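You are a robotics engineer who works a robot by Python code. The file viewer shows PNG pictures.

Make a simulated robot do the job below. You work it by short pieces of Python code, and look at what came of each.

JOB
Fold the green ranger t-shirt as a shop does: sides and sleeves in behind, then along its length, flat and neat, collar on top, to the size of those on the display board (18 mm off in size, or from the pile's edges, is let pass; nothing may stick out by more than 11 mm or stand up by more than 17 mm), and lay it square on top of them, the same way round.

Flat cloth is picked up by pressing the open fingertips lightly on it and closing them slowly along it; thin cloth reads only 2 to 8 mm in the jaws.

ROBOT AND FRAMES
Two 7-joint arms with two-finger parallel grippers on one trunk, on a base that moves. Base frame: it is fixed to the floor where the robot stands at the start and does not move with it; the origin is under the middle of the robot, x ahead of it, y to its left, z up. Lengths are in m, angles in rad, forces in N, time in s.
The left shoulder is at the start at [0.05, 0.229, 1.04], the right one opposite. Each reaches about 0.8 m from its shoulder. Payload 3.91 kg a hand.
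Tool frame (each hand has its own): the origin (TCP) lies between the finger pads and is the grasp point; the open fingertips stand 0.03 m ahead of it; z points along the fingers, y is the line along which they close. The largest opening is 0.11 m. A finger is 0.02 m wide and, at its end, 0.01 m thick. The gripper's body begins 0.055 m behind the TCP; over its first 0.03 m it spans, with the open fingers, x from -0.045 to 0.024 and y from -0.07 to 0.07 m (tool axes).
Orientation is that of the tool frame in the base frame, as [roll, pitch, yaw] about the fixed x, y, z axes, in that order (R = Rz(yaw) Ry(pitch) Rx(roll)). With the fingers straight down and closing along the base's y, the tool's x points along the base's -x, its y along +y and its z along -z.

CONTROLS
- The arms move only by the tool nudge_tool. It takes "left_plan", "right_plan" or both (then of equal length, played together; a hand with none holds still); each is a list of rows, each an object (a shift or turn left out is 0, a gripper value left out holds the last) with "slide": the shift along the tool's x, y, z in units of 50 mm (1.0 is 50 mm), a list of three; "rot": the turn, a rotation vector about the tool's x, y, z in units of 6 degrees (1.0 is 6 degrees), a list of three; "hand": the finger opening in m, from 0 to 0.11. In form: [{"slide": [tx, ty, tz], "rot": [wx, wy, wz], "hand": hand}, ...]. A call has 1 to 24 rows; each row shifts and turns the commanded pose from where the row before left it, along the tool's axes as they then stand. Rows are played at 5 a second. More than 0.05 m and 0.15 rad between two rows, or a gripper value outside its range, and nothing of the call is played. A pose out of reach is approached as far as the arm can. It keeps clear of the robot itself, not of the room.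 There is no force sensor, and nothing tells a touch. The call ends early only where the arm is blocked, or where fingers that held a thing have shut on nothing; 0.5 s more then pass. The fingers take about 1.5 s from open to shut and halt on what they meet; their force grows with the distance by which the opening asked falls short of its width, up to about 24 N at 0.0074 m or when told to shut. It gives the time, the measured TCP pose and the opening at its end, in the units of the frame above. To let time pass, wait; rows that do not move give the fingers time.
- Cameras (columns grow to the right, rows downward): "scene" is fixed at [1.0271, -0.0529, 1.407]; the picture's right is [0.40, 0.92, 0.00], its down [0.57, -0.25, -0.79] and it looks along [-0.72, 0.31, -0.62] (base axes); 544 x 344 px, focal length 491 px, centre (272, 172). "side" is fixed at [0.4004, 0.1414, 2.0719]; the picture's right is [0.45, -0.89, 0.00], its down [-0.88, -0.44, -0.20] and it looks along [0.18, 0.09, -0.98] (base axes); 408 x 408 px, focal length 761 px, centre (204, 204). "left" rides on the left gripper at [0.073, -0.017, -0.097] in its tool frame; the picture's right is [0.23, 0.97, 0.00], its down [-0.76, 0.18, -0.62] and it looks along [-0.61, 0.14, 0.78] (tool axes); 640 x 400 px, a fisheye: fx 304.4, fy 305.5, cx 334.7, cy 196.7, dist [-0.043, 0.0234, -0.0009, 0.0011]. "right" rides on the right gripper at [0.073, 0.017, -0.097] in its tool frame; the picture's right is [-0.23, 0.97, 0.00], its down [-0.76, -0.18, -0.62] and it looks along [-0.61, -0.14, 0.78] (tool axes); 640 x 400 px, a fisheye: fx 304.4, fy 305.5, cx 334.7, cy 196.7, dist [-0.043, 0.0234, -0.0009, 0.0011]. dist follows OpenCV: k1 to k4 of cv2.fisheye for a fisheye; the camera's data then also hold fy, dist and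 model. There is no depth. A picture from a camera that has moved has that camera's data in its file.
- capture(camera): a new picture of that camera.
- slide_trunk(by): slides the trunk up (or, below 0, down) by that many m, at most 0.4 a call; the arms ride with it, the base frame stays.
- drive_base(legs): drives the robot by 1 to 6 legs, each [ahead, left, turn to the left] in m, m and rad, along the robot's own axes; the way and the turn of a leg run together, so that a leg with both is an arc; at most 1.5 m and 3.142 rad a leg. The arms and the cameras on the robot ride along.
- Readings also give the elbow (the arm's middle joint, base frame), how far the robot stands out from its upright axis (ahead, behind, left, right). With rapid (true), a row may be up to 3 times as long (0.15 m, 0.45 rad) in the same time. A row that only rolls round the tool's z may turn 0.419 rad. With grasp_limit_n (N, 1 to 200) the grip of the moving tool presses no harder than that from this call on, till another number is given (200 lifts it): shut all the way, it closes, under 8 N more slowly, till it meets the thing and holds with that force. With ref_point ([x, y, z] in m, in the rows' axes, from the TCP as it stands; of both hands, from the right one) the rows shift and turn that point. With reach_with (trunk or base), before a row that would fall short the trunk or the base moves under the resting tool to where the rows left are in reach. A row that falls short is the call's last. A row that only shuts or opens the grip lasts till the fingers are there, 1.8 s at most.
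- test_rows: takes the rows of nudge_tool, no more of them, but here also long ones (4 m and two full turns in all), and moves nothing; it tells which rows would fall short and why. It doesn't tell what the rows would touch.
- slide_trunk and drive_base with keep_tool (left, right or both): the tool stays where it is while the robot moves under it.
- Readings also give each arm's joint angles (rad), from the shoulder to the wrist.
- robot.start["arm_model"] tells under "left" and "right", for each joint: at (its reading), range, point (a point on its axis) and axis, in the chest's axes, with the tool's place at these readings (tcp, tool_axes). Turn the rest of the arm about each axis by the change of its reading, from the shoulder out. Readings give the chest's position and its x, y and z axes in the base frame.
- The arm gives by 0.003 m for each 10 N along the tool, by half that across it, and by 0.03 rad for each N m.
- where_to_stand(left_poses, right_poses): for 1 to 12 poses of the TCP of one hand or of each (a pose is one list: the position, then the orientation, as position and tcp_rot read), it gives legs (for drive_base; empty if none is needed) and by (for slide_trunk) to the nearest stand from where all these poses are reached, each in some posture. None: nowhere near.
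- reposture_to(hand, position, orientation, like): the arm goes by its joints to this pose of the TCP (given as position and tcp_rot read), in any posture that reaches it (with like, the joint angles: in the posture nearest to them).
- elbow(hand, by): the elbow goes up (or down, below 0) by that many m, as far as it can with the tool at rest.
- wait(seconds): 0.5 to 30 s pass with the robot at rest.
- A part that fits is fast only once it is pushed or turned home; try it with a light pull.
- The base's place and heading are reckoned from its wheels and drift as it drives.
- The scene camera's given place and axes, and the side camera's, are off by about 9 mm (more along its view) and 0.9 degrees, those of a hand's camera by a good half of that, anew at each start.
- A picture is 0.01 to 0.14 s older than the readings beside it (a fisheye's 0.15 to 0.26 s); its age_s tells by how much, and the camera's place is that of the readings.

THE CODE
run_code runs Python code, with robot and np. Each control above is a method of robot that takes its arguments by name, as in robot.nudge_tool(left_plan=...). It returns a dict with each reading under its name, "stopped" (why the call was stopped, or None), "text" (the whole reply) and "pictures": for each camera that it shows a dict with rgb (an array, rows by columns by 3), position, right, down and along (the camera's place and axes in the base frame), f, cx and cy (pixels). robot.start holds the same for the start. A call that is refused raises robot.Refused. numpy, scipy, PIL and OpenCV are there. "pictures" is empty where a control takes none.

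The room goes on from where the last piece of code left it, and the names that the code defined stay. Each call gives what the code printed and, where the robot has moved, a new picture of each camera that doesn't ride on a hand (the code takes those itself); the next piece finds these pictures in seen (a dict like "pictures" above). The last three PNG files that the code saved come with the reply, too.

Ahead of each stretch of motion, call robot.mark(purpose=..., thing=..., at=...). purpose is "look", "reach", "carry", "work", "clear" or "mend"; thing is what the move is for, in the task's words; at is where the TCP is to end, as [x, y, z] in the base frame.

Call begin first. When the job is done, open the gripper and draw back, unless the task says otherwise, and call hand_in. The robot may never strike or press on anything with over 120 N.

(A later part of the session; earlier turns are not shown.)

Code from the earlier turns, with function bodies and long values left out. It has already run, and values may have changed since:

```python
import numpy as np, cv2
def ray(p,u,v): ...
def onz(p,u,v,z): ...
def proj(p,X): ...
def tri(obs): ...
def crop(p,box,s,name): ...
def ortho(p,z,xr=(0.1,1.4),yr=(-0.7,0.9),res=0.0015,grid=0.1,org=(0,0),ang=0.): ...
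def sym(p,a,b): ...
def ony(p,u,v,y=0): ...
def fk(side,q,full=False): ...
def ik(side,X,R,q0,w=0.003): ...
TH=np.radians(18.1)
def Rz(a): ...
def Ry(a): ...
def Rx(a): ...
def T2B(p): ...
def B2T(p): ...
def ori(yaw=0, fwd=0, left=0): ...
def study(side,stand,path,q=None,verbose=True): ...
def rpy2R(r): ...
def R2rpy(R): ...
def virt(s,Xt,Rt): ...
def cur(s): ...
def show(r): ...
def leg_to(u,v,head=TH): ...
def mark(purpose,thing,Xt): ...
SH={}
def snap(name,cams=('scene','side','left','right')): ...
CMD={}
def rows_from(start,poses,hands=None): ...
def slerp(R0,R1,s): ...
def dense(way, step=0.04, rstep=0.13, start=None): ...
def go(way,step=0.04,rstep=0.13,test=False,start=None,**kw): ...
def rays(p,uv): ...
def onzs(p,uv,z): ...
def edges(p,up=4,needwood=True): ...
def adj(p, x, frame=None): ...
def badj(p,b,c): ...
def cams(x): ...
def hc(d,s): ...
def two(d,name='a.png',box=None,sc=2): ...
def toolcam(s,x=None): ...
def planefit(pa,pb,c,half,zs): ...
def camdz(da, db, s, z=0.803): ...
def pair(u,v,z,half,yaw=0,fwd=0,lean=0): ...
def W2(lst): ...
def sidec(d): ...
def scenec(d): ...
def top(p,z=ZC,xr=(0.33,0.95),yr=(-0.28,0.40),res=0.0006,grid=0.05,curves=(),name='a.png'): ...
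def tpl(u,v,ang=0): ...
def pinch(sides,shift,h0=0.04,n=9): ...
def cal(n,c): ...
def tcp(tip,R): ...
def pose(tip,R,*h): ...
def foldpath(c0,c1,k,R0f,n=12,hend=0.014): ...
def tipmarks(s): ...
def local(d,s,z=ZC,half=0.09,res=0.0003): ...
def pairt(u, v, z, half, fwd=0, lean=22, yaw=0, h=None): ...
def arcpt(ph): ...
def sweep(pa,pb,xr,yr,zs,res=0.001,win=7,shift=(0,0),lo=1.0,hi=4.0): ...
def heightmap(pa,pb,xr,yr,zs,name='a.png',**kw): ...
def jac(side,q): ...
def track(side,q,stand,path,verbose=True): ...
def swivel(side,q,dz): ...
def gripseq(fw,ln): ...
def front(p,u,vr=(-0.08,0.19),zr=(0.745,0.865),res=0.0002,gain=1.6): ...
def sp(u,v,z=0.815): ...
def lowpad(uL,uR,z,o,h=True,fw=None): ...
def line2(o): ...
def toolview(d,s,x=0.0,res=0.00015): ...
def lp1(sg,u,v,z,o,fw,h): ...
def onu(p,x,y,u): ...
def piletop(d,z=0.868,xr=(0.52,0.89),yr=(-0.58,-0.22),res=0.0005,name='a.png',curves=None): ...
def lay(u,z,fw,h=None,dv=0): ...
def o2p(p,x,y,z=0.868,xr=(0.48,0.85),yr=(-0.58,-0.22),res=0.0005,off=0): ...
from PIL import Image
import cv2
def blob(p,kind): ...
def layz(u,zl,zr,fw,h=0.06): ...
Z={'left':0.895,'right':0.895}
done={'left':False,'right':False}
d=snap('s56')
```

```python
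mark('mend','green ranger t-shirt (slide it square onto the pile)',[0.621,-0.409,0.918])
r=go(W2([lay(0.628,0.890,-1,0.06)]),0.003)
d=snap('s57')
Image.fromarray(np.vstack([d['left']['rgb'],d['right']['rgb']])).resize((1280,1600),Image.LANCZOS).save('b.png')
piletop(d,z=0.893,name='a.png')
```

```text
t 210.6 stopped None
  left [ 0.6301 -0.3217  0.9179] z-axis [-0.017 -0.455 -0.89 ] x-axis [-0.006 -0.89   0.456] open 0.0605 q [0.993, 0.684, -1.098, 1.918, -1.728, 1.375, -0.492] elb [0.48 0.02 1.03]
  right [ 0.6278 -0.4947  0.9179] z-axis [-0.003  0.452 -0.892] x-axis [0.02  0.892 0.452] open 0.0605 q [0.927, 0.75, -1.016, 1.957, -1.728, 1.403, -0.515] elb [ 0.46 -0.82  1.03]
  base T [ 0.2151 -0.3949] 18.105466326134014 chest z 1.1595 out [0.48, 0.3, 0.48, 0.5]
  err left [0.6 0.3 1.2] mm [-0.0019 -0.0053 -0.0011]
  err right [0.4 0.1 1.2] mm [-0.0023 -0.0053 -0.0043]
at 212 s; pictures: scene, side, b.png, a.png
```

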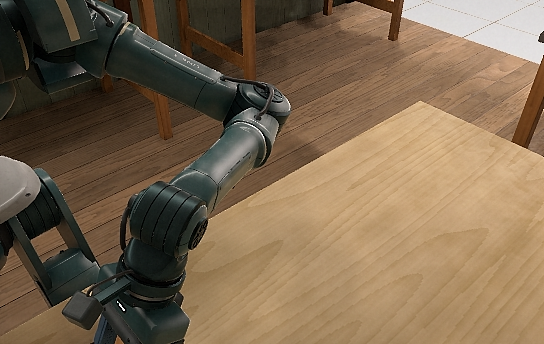

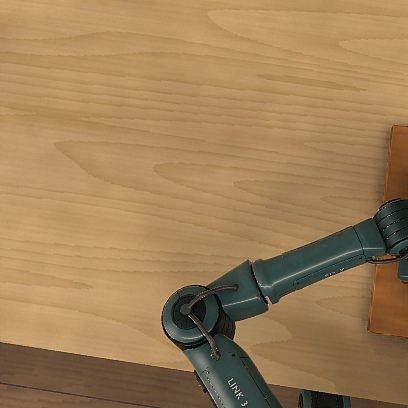

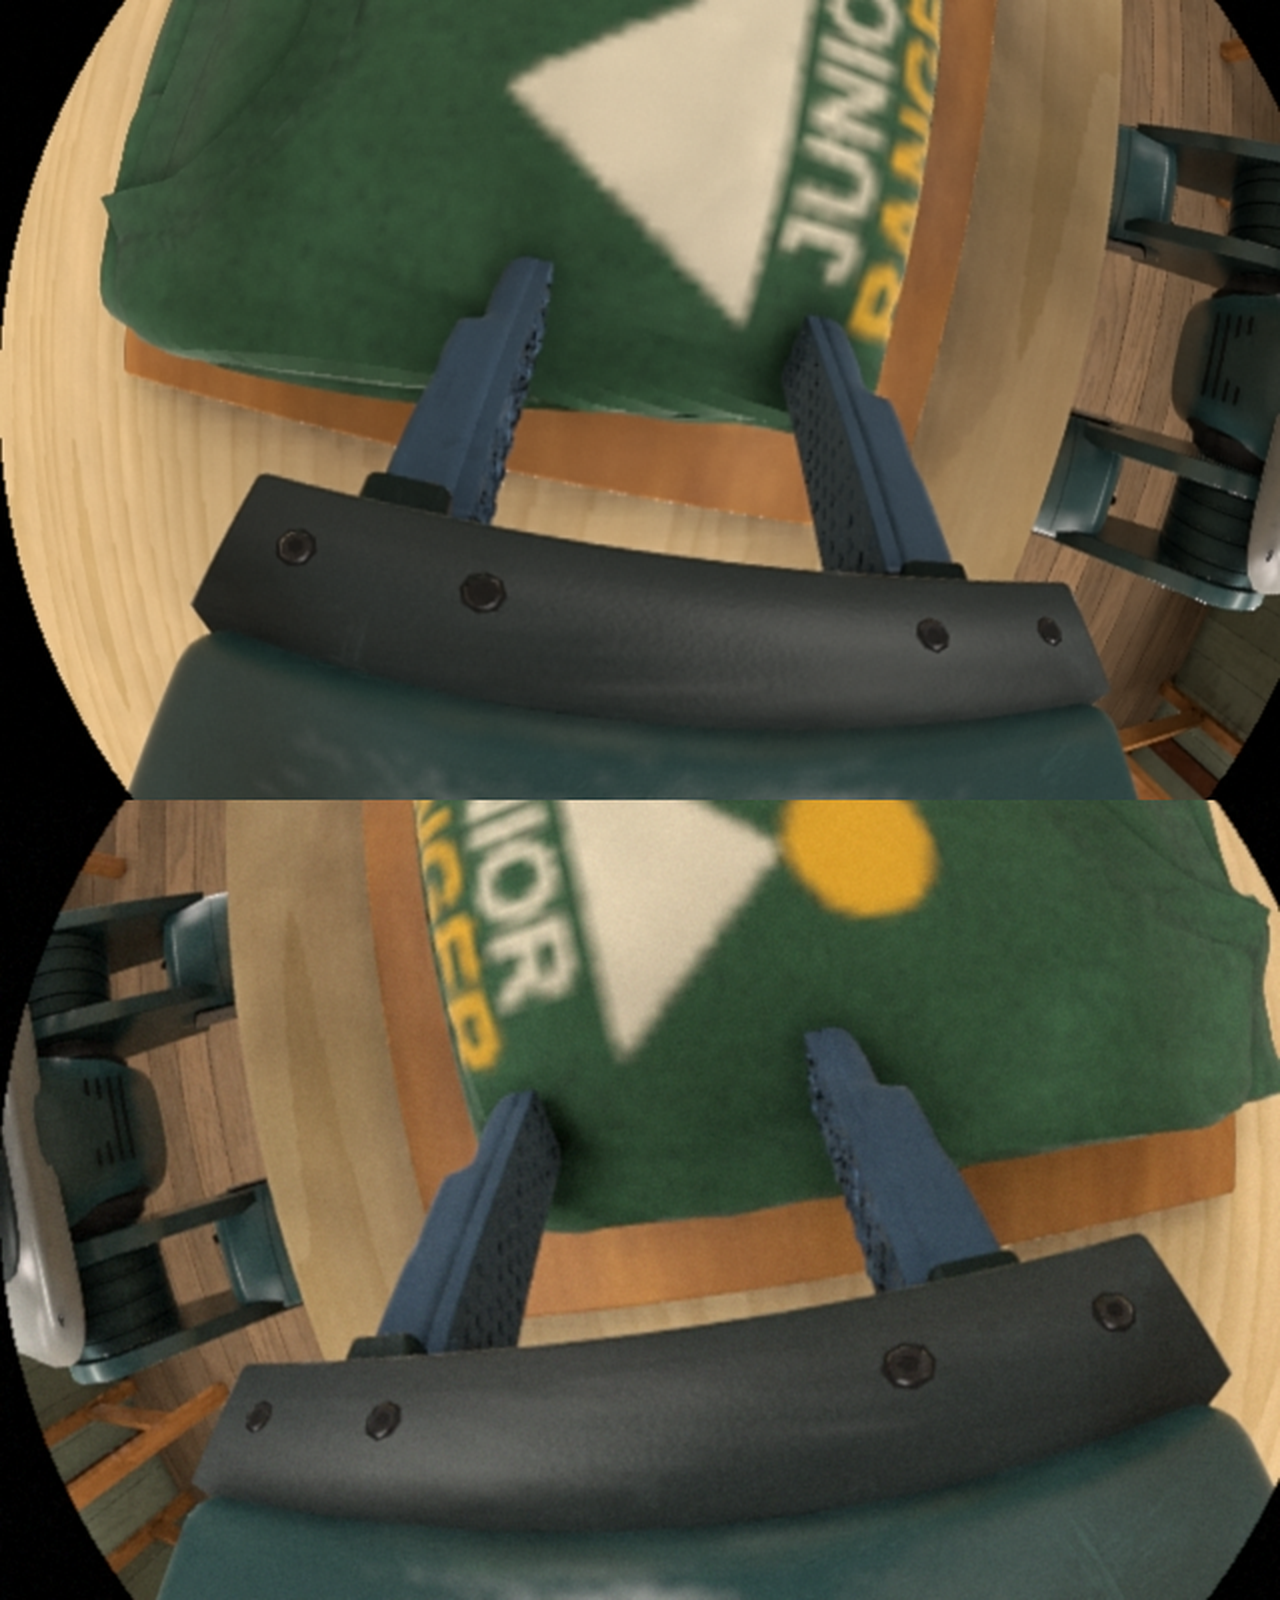

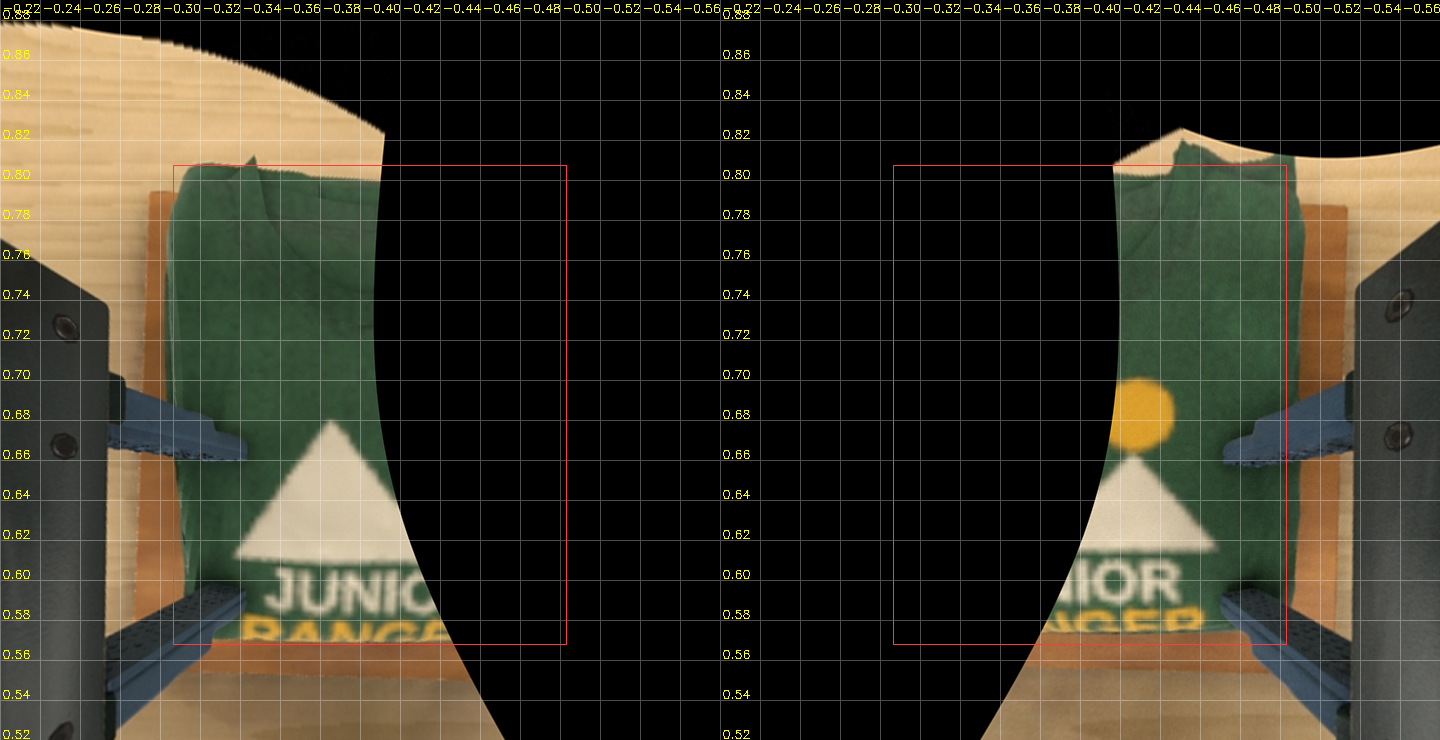

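```python
for k in SH:
    dd=SH[k]
    try:
        print(k,[c for c in dd if c!='state'], {s:np.round(B2T(np.array(dd[s]['position'])),3).tolist() for s in ('left','right') if s in dd})
    except Exception as e: print(k,e)
```

```text
s0 ['scene', 'side', 'left', 'right'] {'left': [0.371, 0.282, 1.168], 'right': [0.269, -0.075, 1.213]}
s1 ['scene', 'side', 'left', 'right'] {'left': [0.367, 0.425, 1.288], 'right': [0.379, 0.054, 1.333]}
s2 ['scene', 'side', 'left', 'right'] {'left': [0.367, 0.425, 1.288], 'right': [0.484, -0.087, 1.225]}
s3 ['scene', 'side', 'left', 'right'] {'left': [0.516, 0.106, 1.037], 'right': [0.539, -0.071, 1.037]}
s4 ['scene', 'side', 'left', 'right'] {'left': [0.514, 0.108, 0.941], 'right': [0.543, -0.068, 0.941]}
s5 ['scene', 'side', 'left', 'right'] {'left': [0.514, 0.108, 0.93], 'right': [0.542, -0.068, 0.931]}
s6 ['scene', 'side', 'left', 'right'] {'left': [0.513, 0.108, 0.93], 'right': [0.542, -0.068, 0.931]}
s7 ['scene', 'side', 'left', 'right'] {'left': [0.515, 0.108, 0.93], 'right': [0.542, -0.067, 0.931]}
s8 ['scene', 'side', 'left', 'right'] {'left': [0.414, 0.147, 1.411], 'right': [0.416, -0.03, 1.411]}
s9 ['scene', 'side', 'left', 'right'] {'left': [0.621, 0.148, 1.232], 'right': [0.622, -0.029, 1.232]}
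s10 ['scene', 'side', 'left', 'right'] {'left': [0.836, 0.149, 0.967], 'right': [0.837, -0.03, 0.966]}
s11 ['scene', 'side', 'left', 'right'] {'left': [0.888, 0.148, 0.939], 'right': [0.889, -0.029, 0.941]}
s12 ['scene', 'side', 'left', 'right'] {'left': [0.547, 0.283, 1.057], 'right': [0.548, -0.153, 1.057]}
s13 ['scene', 'side', 'left', 'right'] {'left': [0.388, 0.167, 1.002], 'right': [0.388, -0.045, 1.001]}
s14 ['scene', 'side', 'left', 'right'] {'left': [0.382, 0.16, 0.931], 'right': [0.387, -0.039, 0.93]}
s15 ['scene', 'side', 'left', 'right'] {'left': [0.382, 0.15, 0.93], 'right': [0.387, -0.03, 0.93]}
s16 ['scene', 'side', 'left', 'right'] {'left': [0.341, 0.153, 0.962], 'right': [0.345, -0.031, 0.962]}
s17 ['scene', 'side', 'left', 'right'] {'left': [0.446, 0.256, 0.997], 'right': [0.447, -0.13, 0.996]}
s18 ['scene', 'side', 'left', 'right'] {'left': [0.443, 0.313, 0.956], 'right': [0.721, 0.243, 0.938]}
s19 ['scene', 'side', 'left', 'right'] {'left': [0.444, 0.327, 0.93], 'right': [0.728, 0.237, 0.915]}
s20 ['scene', 'side', 'left', 'right'] {'left': [0.44, 0.321, 0.93], 'right': [0.728, 0.225, 0.915]}
s21 ['scene', 'side', 'left', 'right'] {'left': [0.444, -0.047, 0.936], 'right': [0.729, 0.062, 0.914]}
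s22 ['scene', 'side', 'left', 'right'] {'left': [0.443, -0.049, 0.948], 'right': [0.729, 0.039, 0.929]}
s23 ['scene', 'side', 'left', 'right'] {'left': [0.5, -0.014, 1.003], 'right': [0.708, -0.004, 0.983]}
s24 ['scene', 'side', 'left', 'right'] {'left': [0.59, 0.104, 0.987], 'right': [0.49, -0.195, 1.011]}
s25 ['scene', 'side', 'left', 'right'] {'left': [0.716, -0.112, 0.939], 'right': [0.443, -0.199, 0.958]}
s26 ['scene', 'side', 'left', 'right'] {'left': [0.718, -0.122, 0.914], 'right': [0.447, -0.209, 0.93]}
s27 ['scene', 'side', 'left', 'right'] {'left': [0.718, -0.109, 0.914], 'right': [0.44, -0.197, 0.93]}
s28 ['scene', 'side', 'left', 'right'] {'left': [0.72, -0.024, 0.925], 'right': [0.456, 0.094, 0.945]}
s29 ['scene', 'side', 'left', 'right'] {'left': [0.719, -0.002, 0.929], 'right': [0.464, 0.115, 0.953]}
s30 ['scene', 'side', 'left', 'right'] {'left': [0.726, 0.089, 0.993], 'right': [0.548, 0.062, 1.032]}
s31 ['scene', 'side', 'left', 'right'] {'left': [0.726, 0.089, 0.993], 'right': [0.521, -0.001, 1.035]}
s32 ['scene', 'side', 'left', 'right'] {'left': [0.862, 0.095, 0.983], 'right': [0.863, 0.008, 0.983]}
s33 ['scene', 'side', 'left', 'right'] {'left': [0.87, 0.093, 0.954], 'right': [0.87, 0.005, 0.952]}
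s34 ['scene', 'side', 'left', 'right'] {'left': [0.853, 0.092, 0.954], 'right': [0.853, 0.005, 0.954]}
s35 ['scene', 'side', 'left', 'right'] {'left': [0.582, 0.092, 1.125], 'right': [0.585, 0.005, 1.127]}
s36 ['scene', 'side', 'left', 'right'] {'left': [0.441, 0.093, 0.992], 'right': [0.44, 0.004, 0.992]}
s37 ['scene', 'side', 'left', 'right'] {'left': [0.414, 0.093, 0.972], 'right': [0.415, 0.001, 0.972]}
s38 ['scene', 'side', 'left', 'right'] {'left': [0.399, 0.094, 1.031], 'right': [0.4, 0.0, 1.03]}
s39 ['scene', 'side', 'left', 'right'] {'left': [0.201, 0.12, 0.907], 'right': [0.202, -0.026, 0.907]}
s40 ['scene', 'side', 'left', 'right'] {'left': [0.293, 0.118, 0.892], 'right': [0.288, -0.017, 0.892]}
s41 ['scene', 'side', 'left', 'right'] {'left': [0.298, 0.115, 0.928], 'right': [0.301, -0.016, 0.928]}
s42 ['scene', 'side', 'left', 'right'] {'left': [0.321, 0.114, 0.939], 'right': [0.312, -0.017, 0.932]}
s43 ['scene', 'side', 'left', 'right'] {'left': [0.41, 0.113, 1.272], 'right': [0.412, -0.017, 1.27]}
s44 ['scene', 'side', 'left', 'right'] {'left': [0.511, -0.333, 1.272], 'right': [0.513, -0.464, 1.27]}
s45 ['scene', 'side', 'left', 'right'] {'left': [0.513, -0.333, 1.272], 'right': [0.515, -0.464, 1.271]}
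s46 ['scene', 'side', 'left', 'right'] {'left': [0.769, -0.346, 1.125], 'right': [0.77, -0.478, 1.125]}
s47 ['scene', 'side', 'left', 'right'] {'left': [0.83, -0.344, 1.029], 'right': [0.83, -0.477, 1.027]}
s48 ['scene', 'side', 'left', 'right'] {'left': [0.807, -0.346, 1.129], 'right': [0.805, -0.476, 1.131]}
s49 ['scene', 'side', 'left', 'right'] {'left': [0.807, -0.346, 1.129], 'right': [0.805, -0.476, 1.131]}
s50 ['scene', 'side', 'left', 'right'] {'left': [0.723, -0.344, 1.045], 'right': [0.722, -0.475, 1.046]}
s51 ['scene', 'side', 'left', 'right'] {'left': [0.704, -0.346, 1.046], 'right': [0.705, -0.477, 1.046]}
s52 ['scene', 'side', 'left', 'right'] {'left': [0.705, -0.344, 1.04], 'right': [0.704, -0.475, 1.04]}
s53 ['scene', 'side', 'left', 'right'] {'left': [0.693, -0.343, 1.04], 'right': [0.692, -0.476, 1.039]}
s54 ['scene', 'side', 'left', 'right'] {'left': [0.685, -0.343, 1.038], 'right': [0.685, -0.476, 1.037]}
s55 ['scene', 'side', 'left', 'right'] {'left': [0.675, -0.343, 1.038], 'right': [0.673, -0.475, 1.037]}
s56 ['scene', 'side', 'left', 'right'] {'left': [0.661, -0.343, 1.037], 'right': [0.661, -0.475, 1.037]}
s57 ['scene', 'side', 'left', 'right'] {'left': [0.648, -0.343, 1.037], 'right': [0.647, -0.475, 1.037]}
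at 212 s; pictures: none, as the robot has not moved
```

```python
def stack(keys,name,sc=1.3):
    rows=[np.hstack([SH[k]['left']['rgb'],SH[k]['right']['rgb']]) for k in keys]
    im=Image.fromarray(np.vstack(rows)); im=im.resize((int(im.width*sc),int(im.height*sc)),Image.LANCZOS); im.save(name)
stack(['s44','s46','s47'],'a.png')
stack(['s37','s38','s39'],'b.png')
stack(['s1','s2','s24'],'c.png')
```

```text
at 212 s; pictures: a.png, b.png, c.png
```

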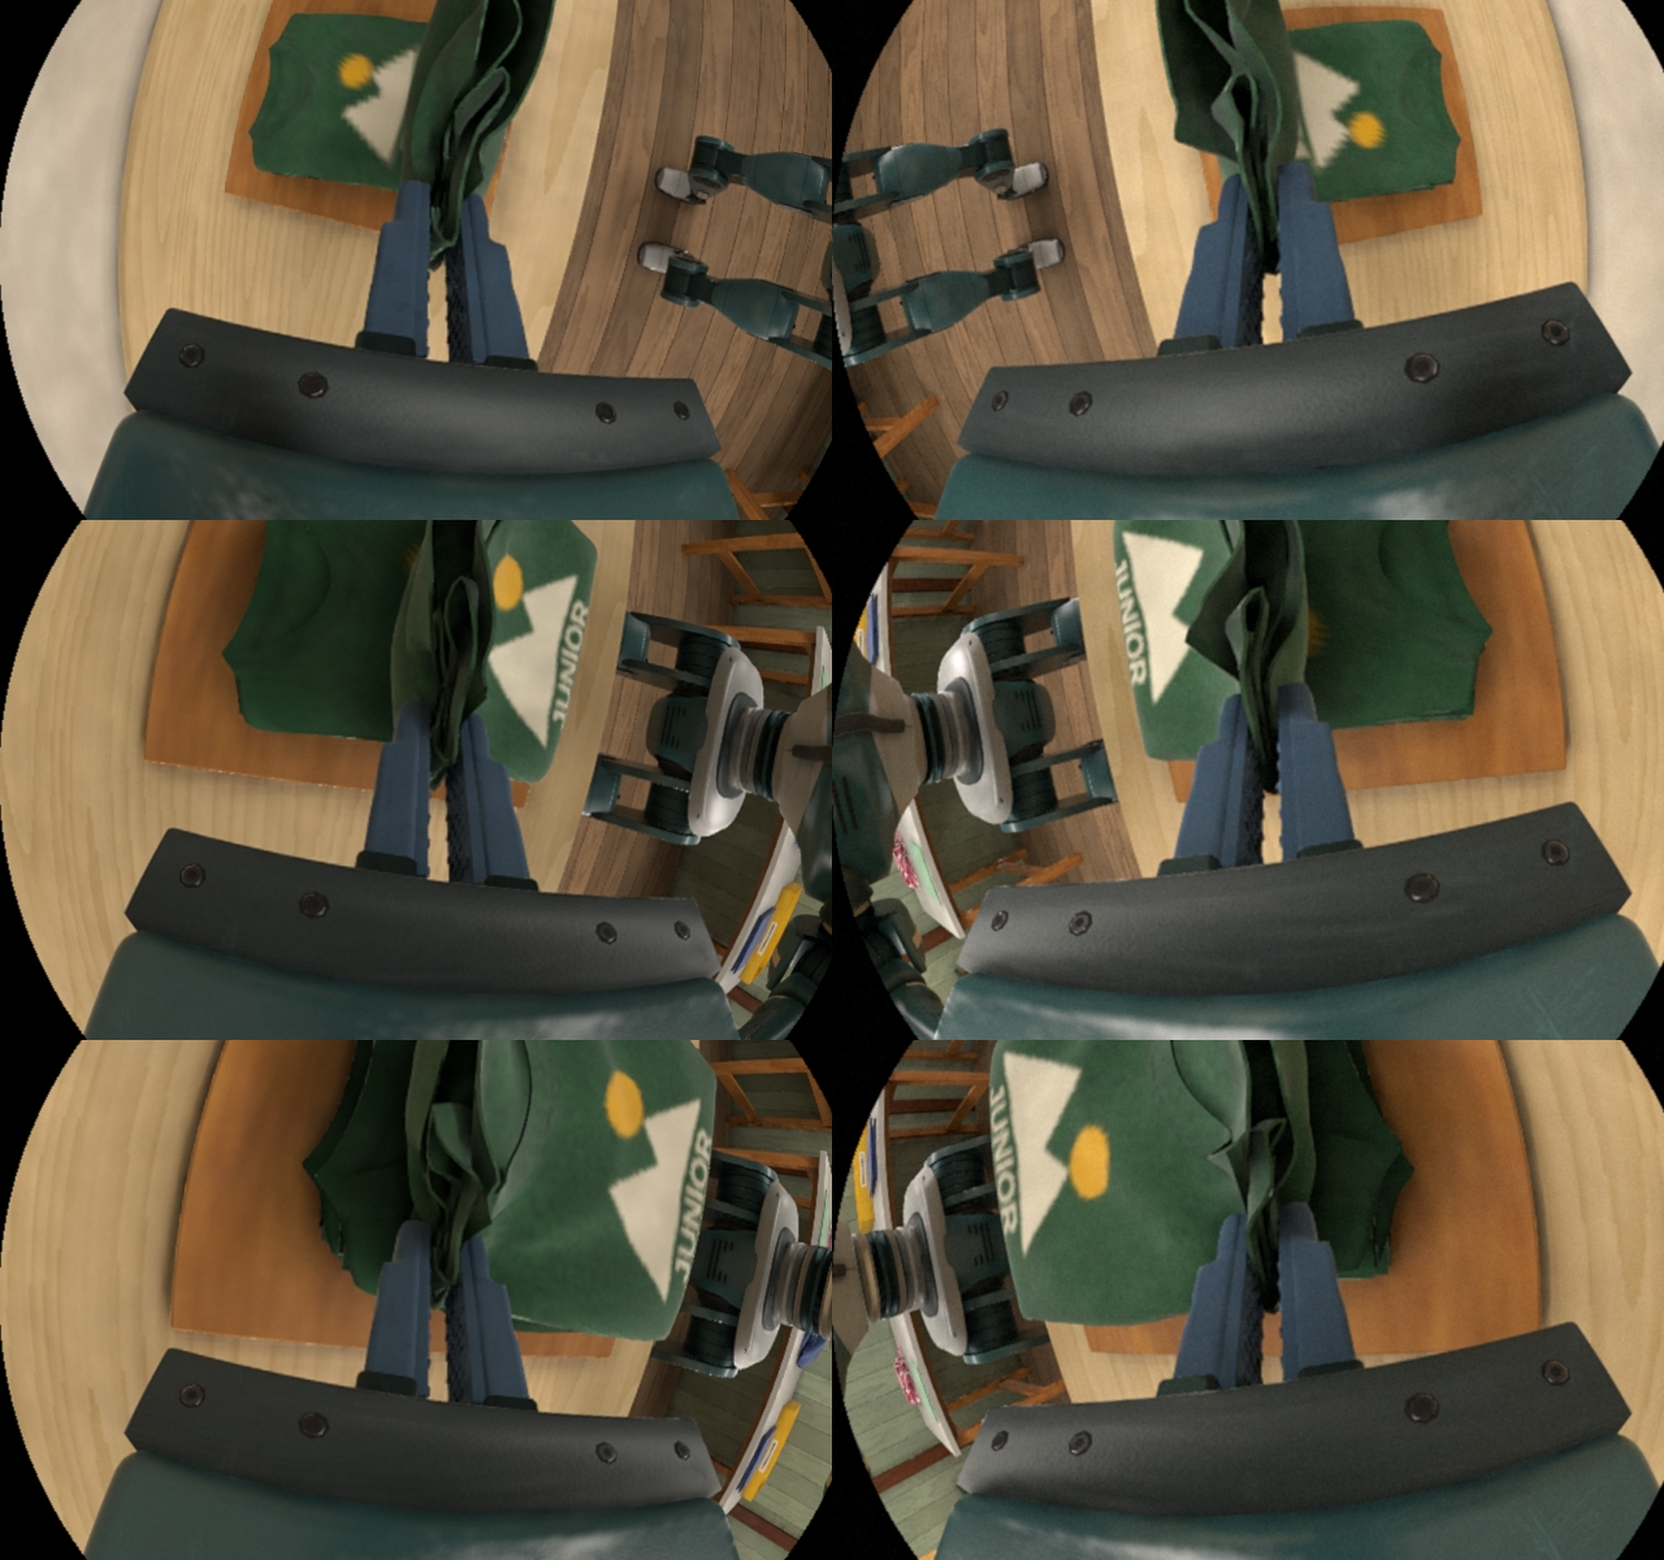

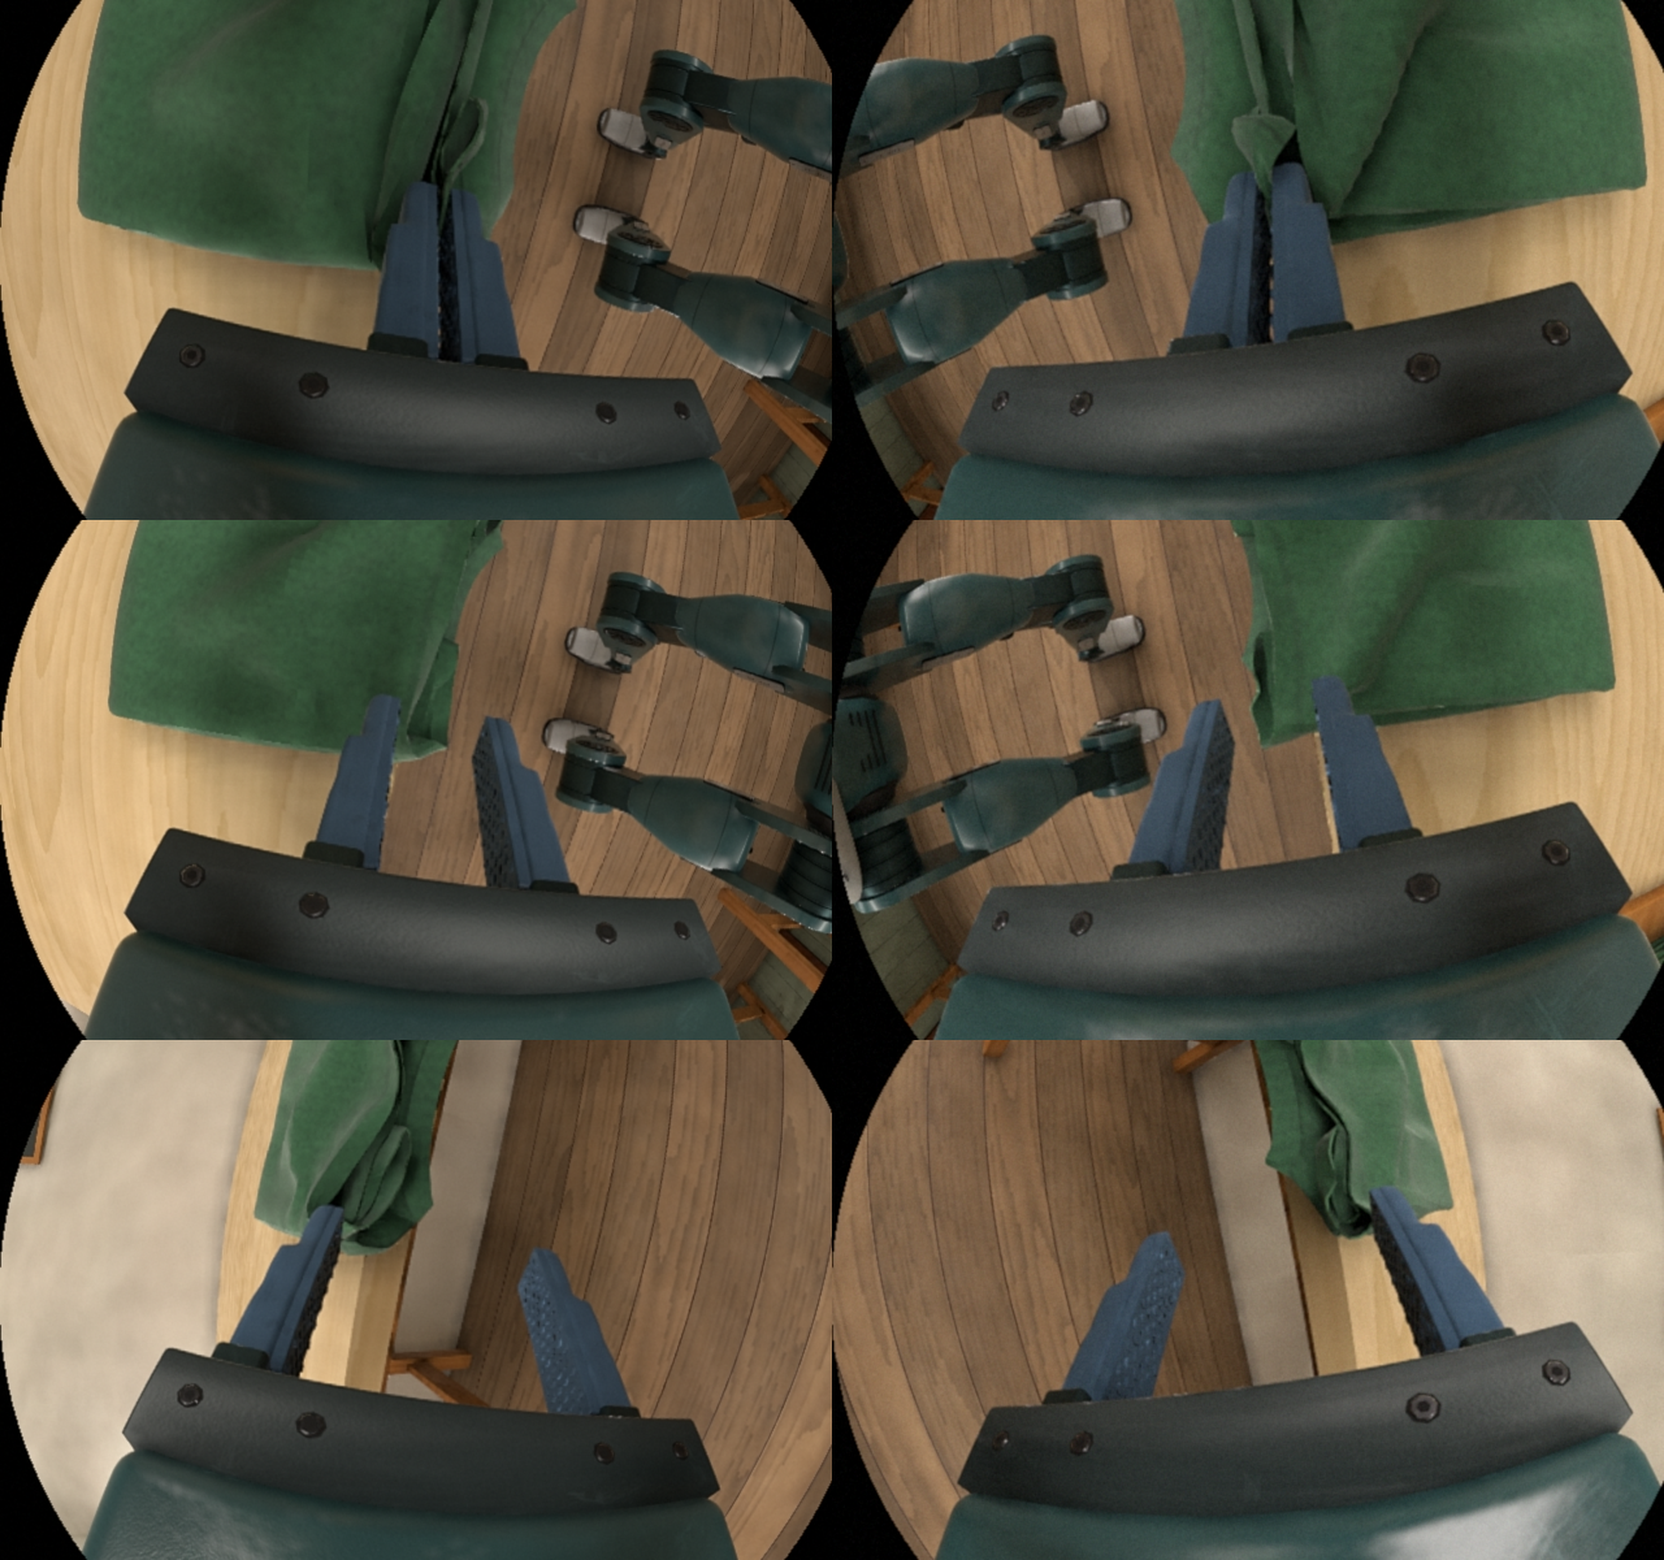

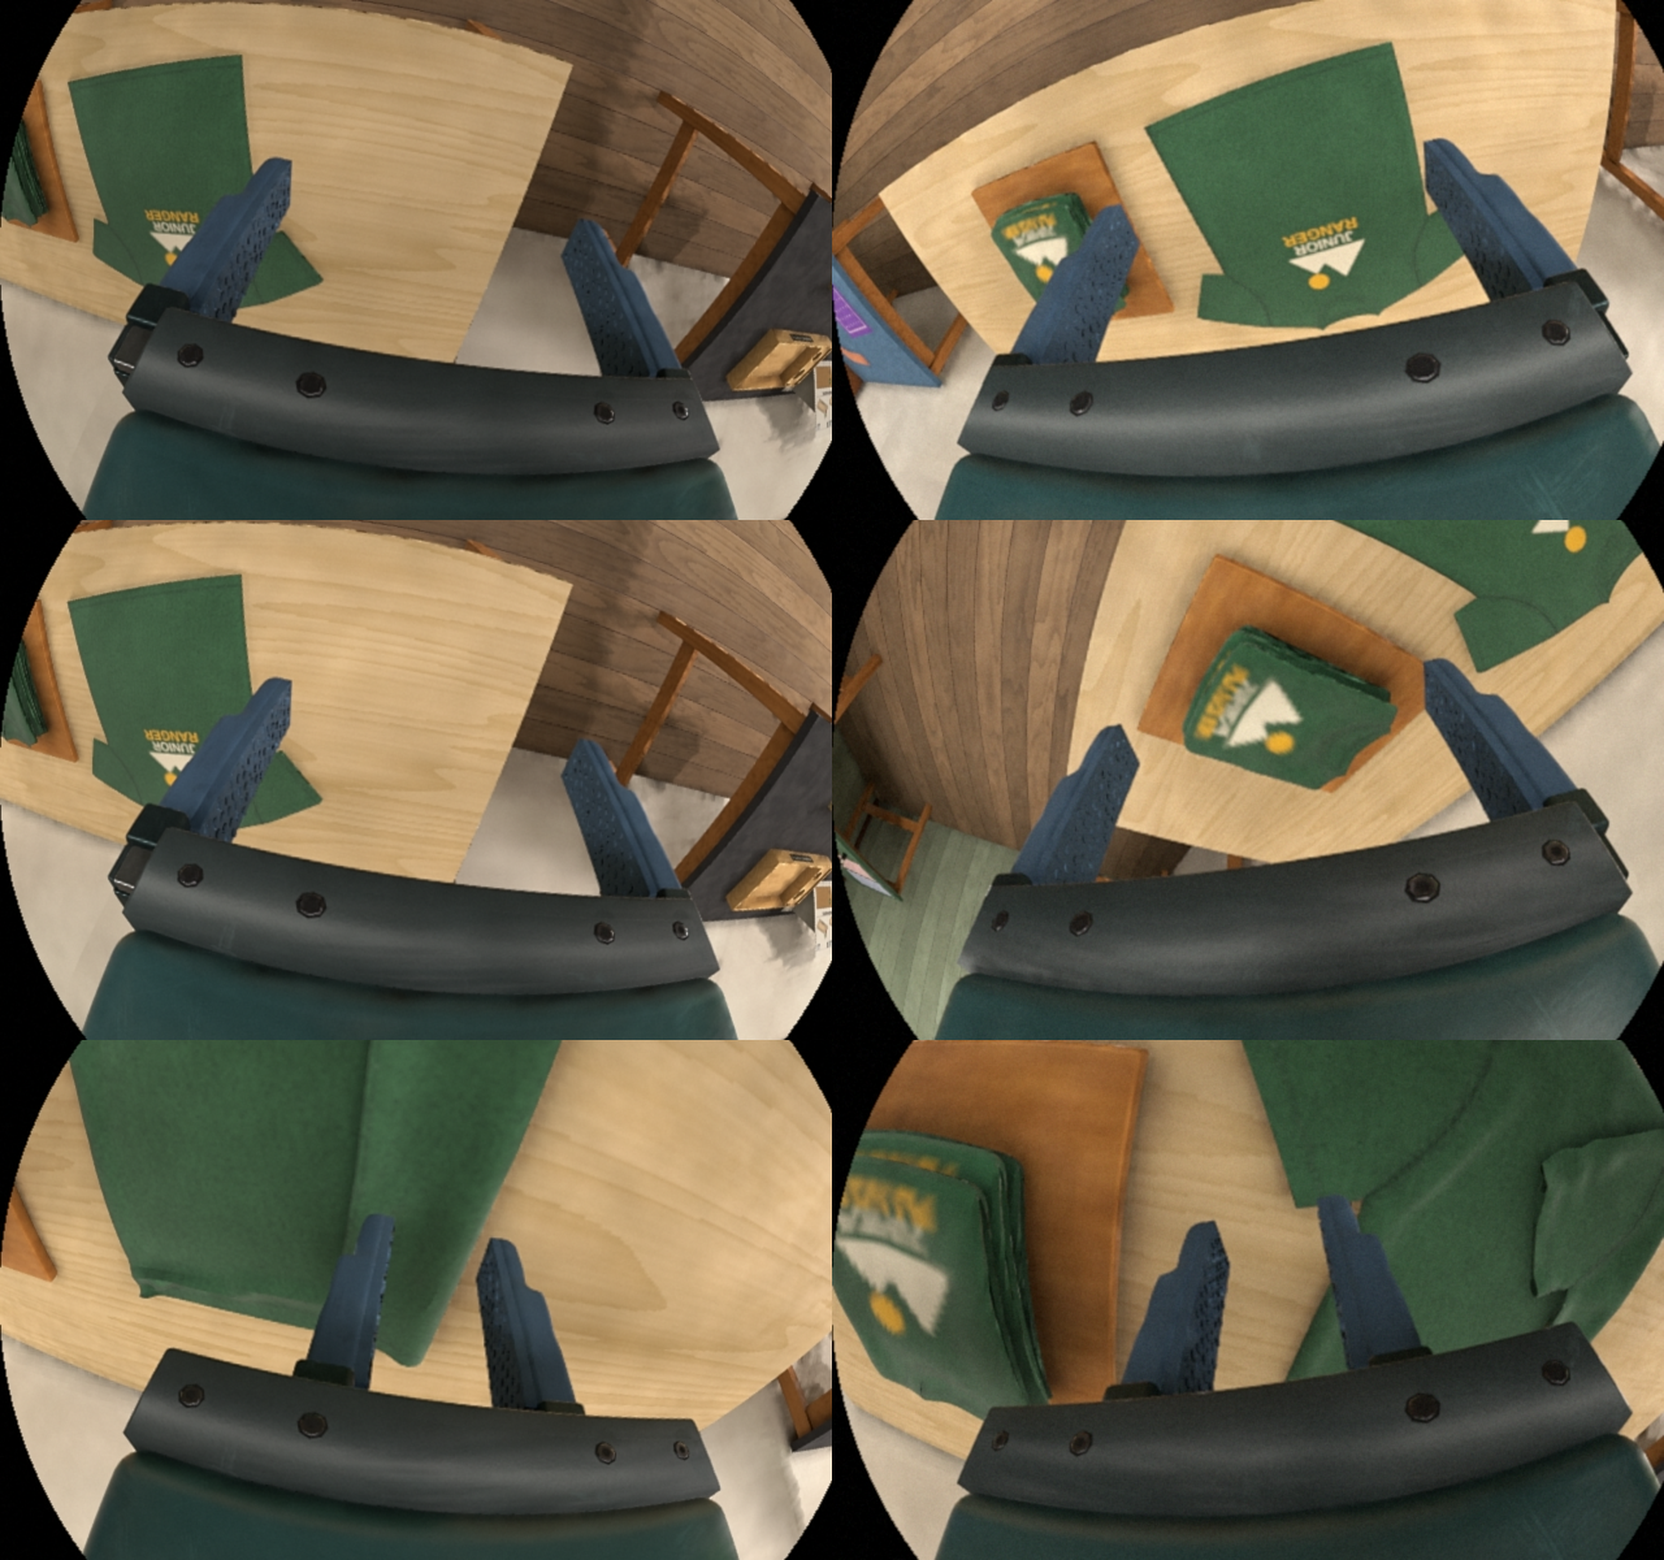

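```python
def ortho(p,z,xr,yr,res):
    us=np.arange(xr[1],xr[0],-res); vs=np.arange(yr[1],yr[0],-res)
    U,V=np.meshgrid(us,vs,indexing='ij')
    P=np.stack([U,V,np.full_like(U,z)],-1).reshape(-1,3)
    PB=np.array([T2B(x) for x in P[:1]])
    Rz=np.array([[np.cos(TH),-np.sin(TH),0],[np.sin(TH),np.cos(TH),0],[0,0,1]])
    PBall=P@Rz.T
    assert np.allclose(PB[0],PBall[0],atol=1e-6)
    uv=np.array(proj(p,PBall))
    if uv.shape[0]==2: uv=uv.T
    m=uv.reshape(U.shape+(2,)).astype(np.float32)
    return cv2.remap(p['rgb'],m[...,0],m[...,1],cv2.INTER_CUBIC)
def gridded(im,xr,yr,res,st=0.02):
    im=np.ascontiguousarray(im); ov=im.copy()
    for u in np.arange(np.ceil(xr[0]/st)*st,xr[1],st):
        y=int(round((xr[1]-u)/res)); cv2.line(ov,(0,y),(im.shape[1],y),(255,255,255),1)
    for v in np.arange(np.ceil(yr[0]/st)*st,yr[1],st):
        x=int(round((yr[1]-v)/res)); cv2.line(ov,(x,0),(x,im.shape[0]),(255,255,255),1)
    im=cv2.addWeighted(im,0.8,ov,0.2,0)
    for u in np.arange(np.ceil(xr[0]/st)*st,xr[1],st):
        cv2.putText(im,'%.2f'%u,(0,int(round((xr[1]-u)/res))-2),0,0.4,(255,255,0),1)
    for v in np.arange(np.ceil(yr[0]/st)*st,yr[1],2*st):
        cv2.putText(im,'%.2f'%v,(int(round((yr[1]-v)/res)),12),0,0.4,(255,255,0),1)
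    return im
xr=(0.42,1.04); yr=(-0.28,0.36)
ims=[gridded(ortho(p,0.806,xr,yr,0.0008),xr,yr,0.0008) for p in (sidec(SH['s0']),hc(SH['s1'],'right'))]
Image.fromarray(np.hstack(ims)).save('a.png')
```

```text
at 212 s; pictures: a.png
```

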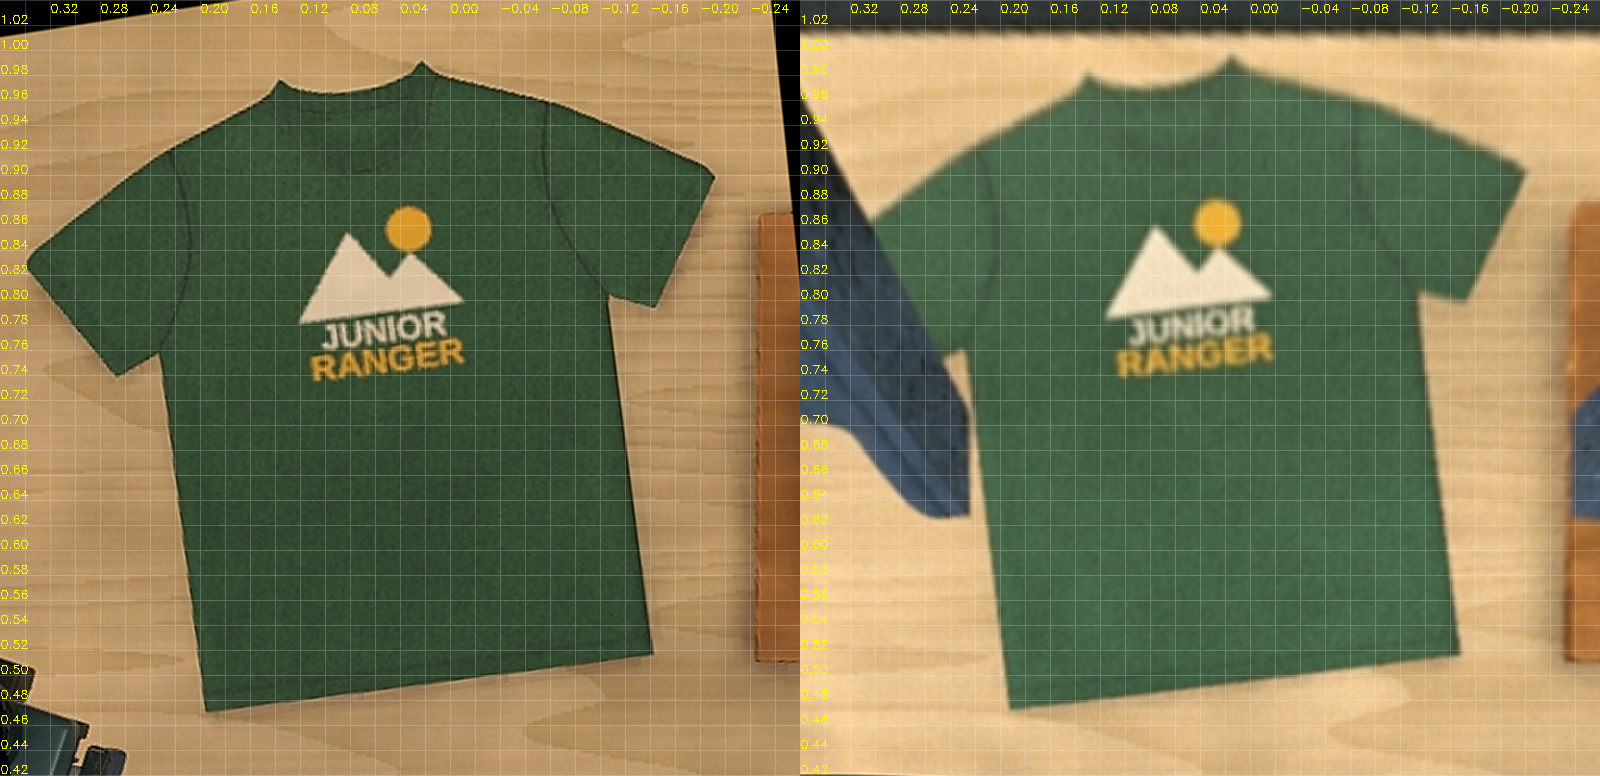

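```python
mark('mend','green ranger t-shirt (unroll the fold so the hem is hidden)',[0.668,-0.409,0.922])
r=go(W2([lay(0.629,0.895,-4,0.06),lay(0.648,0.895,-4,0.06)]),0.004)
d=snap('s58')
def both(d,name='b.png'):
    Image.fromarray(np.vstack([d['left']['rgb'],d['right']['rgb']])).resize((1280,1600),Image.LANCZOS).save(name)
both(d)
piletop(d,z=0.893,name='a.png')
```

```text
t 213.3 stopped None
  left [ 0.6434 -0.3227  0.9202] z-axis [-0.084 -0.451 -0.888] x-axis [ 0.02  -0.892  0.451] open 0.0583 q [1.025, 0.635, -1.094, 1.801, -1.651, 1.428, -0.543] elb [0.49 0.   1.03]
  right [ 0.6424 -0.4942  0.9203] z-axis [-0.077  0.453 -0.888] x-axis [0.043 0.891 0.451] open 0.0583 q [0.963, 0.698, -1.016, 1.829, -1.649, 1.459, -0.569] elb [ 0.47 -0.81  1.03]
  base T [ 0.2149 -0.3949] 18.105466326134014 chest z 1.1594 out [0.5, 0.3, 0.47, 0.49]
  err left [-7.5 -0.4 -1.5] mm [ 0.0017  0.0146 -0.0078]
  err right [-6.4  0.8 -1.4] mm [-0.0011  0.019   0.0087]
Traceback (most recent call last):
  File "code92", line 8, in <module>
    piletop(d,z=0.893,name='a.png')
    ~~~~~~~^^^^^^^^^^^^^^^^^^^^^^^^
  File "code70", line 6, in piletop
    ims=[top(hc(d,s),z=z,xr=xr,yr=yr,res=res,grid=0.02,curves=[pile] if curves is None else curves,name=None) for s in('left','right')]
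         ~~~^^^^^^^^^^^^^^^^^^^^^^^^^^^^^^^^^^^^^^^^^^^^^^^^^^^^^^^^^^^^^^^^^^^^^^^^^^^^^^^^^^^^^^^^^^^^^^^^^
  File "code23", line 12, in top
    im=ortho(p,z,xr=xr,yr=yr,res=res,grid=grid,ang=TH)
TypeError: ortho() got an unexpected keyword argument 'grid'
at 217 s; pictures: scene, side, b.png
```

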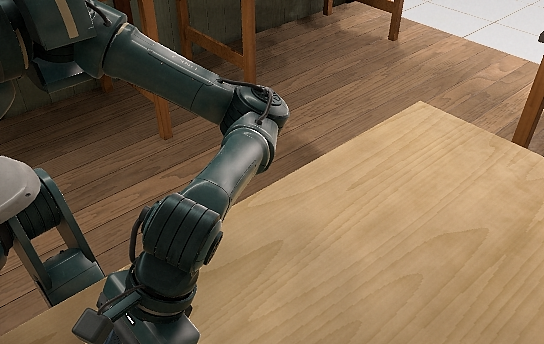

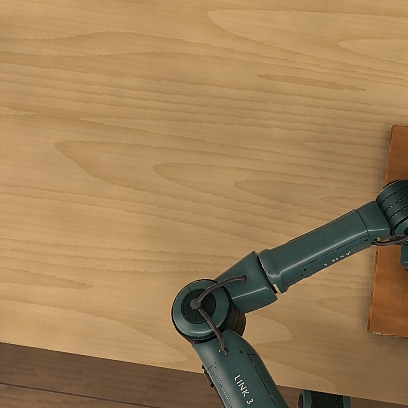

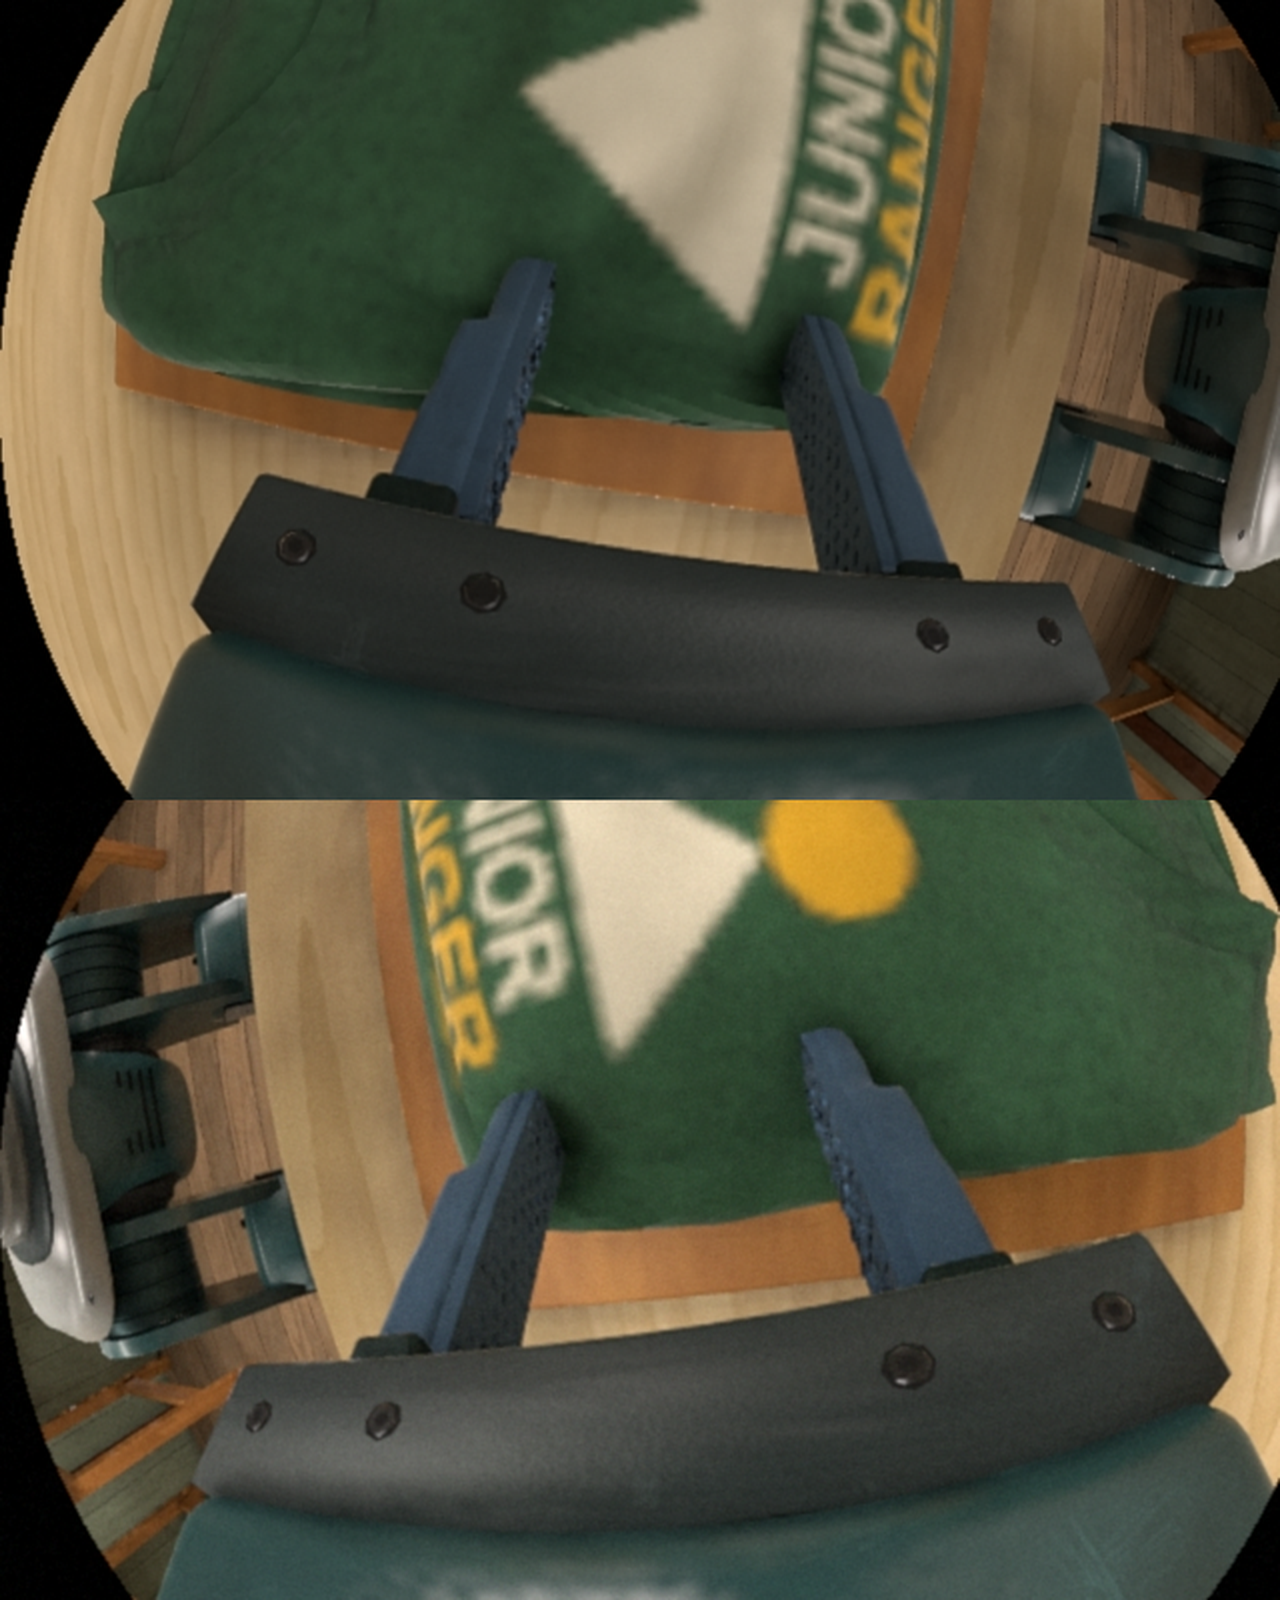

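```python
ortho0=ortho
def ortho(p,z,xr=(0.4,1.0),yr=(-0.3,0.3),res=0.001,grid=None,ang=None,**kw):
    im=ortho0(p,z,xr,yr,res)
    return gridded(im,xr,yr,res,grid) if grid else im
r=go(W2([lay(0.640,0.8965,-3,0.06),lay(0.640,0.898,-1,0.06)]),0.005)
d=snap('s59')
both(d)
def ptop(d,z,name='a.png',xr=(0.52,0.89),yr=(-0.58,-0.22),res=0.0005):
    ims=[]
    for s in ('left','right'):
        im=ortho(hc(d,s),z,xr,yr,res,0.02)
        P=np.array([[0.563,-0.307],[0.788,-0.307],[0.81,-0.355],[0.793,-0.408],[0.81,-0.461],[0.788,-0.503],[0.563,-0.503]])
        q=np.stack([(yr[1]-P[:,1])/res,(xr[1]-P[:,0])/res],1).astype(np.int32)
        cv2.polylines(im,[q],True,(255,40,40),1)
        ims.append(im)
    Image.fromarray(np.hstack(ims)).save(name)
ptop(d,0.893)
```

```text
t 217.6 stopped None
  left [ 0.6439 -0.3226  0.9201] z-axis [-0.034 -0.447 -0.894] x-axis [ 0.004 -0.895  0.447] open 0.0598 q [1.019, 0.651, -1.098, 1.848, -1.702, 1.401, -0.518] elb [0.49 0.01 1.03]
  right [ 0.6416 -0.4946  0.9203] z-axis [-0.016  0.456 -0.89 ] x-axis [0.022 0.89  0.456] open 0.0598 q [0.949, 0.724, -1.012, 1.89, -1.702, 1.419, -0.553] elb [ 0.47 -0.82  1.03]
  base T [ 0.2152 -0.3949] 18.105466326134014 chest z 1.1589 out [0.49, 0.3, 0.47, 0.49]
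  err left [ 2.4 -0.5 -4.6] mm [0.0081 0.0152 0.0006]
  err right [ 2.2  0.3 -4.4] mm [0.002  0.0071 0.    ]
at 218 s; pictures: scene, side, b.png, a.png
```

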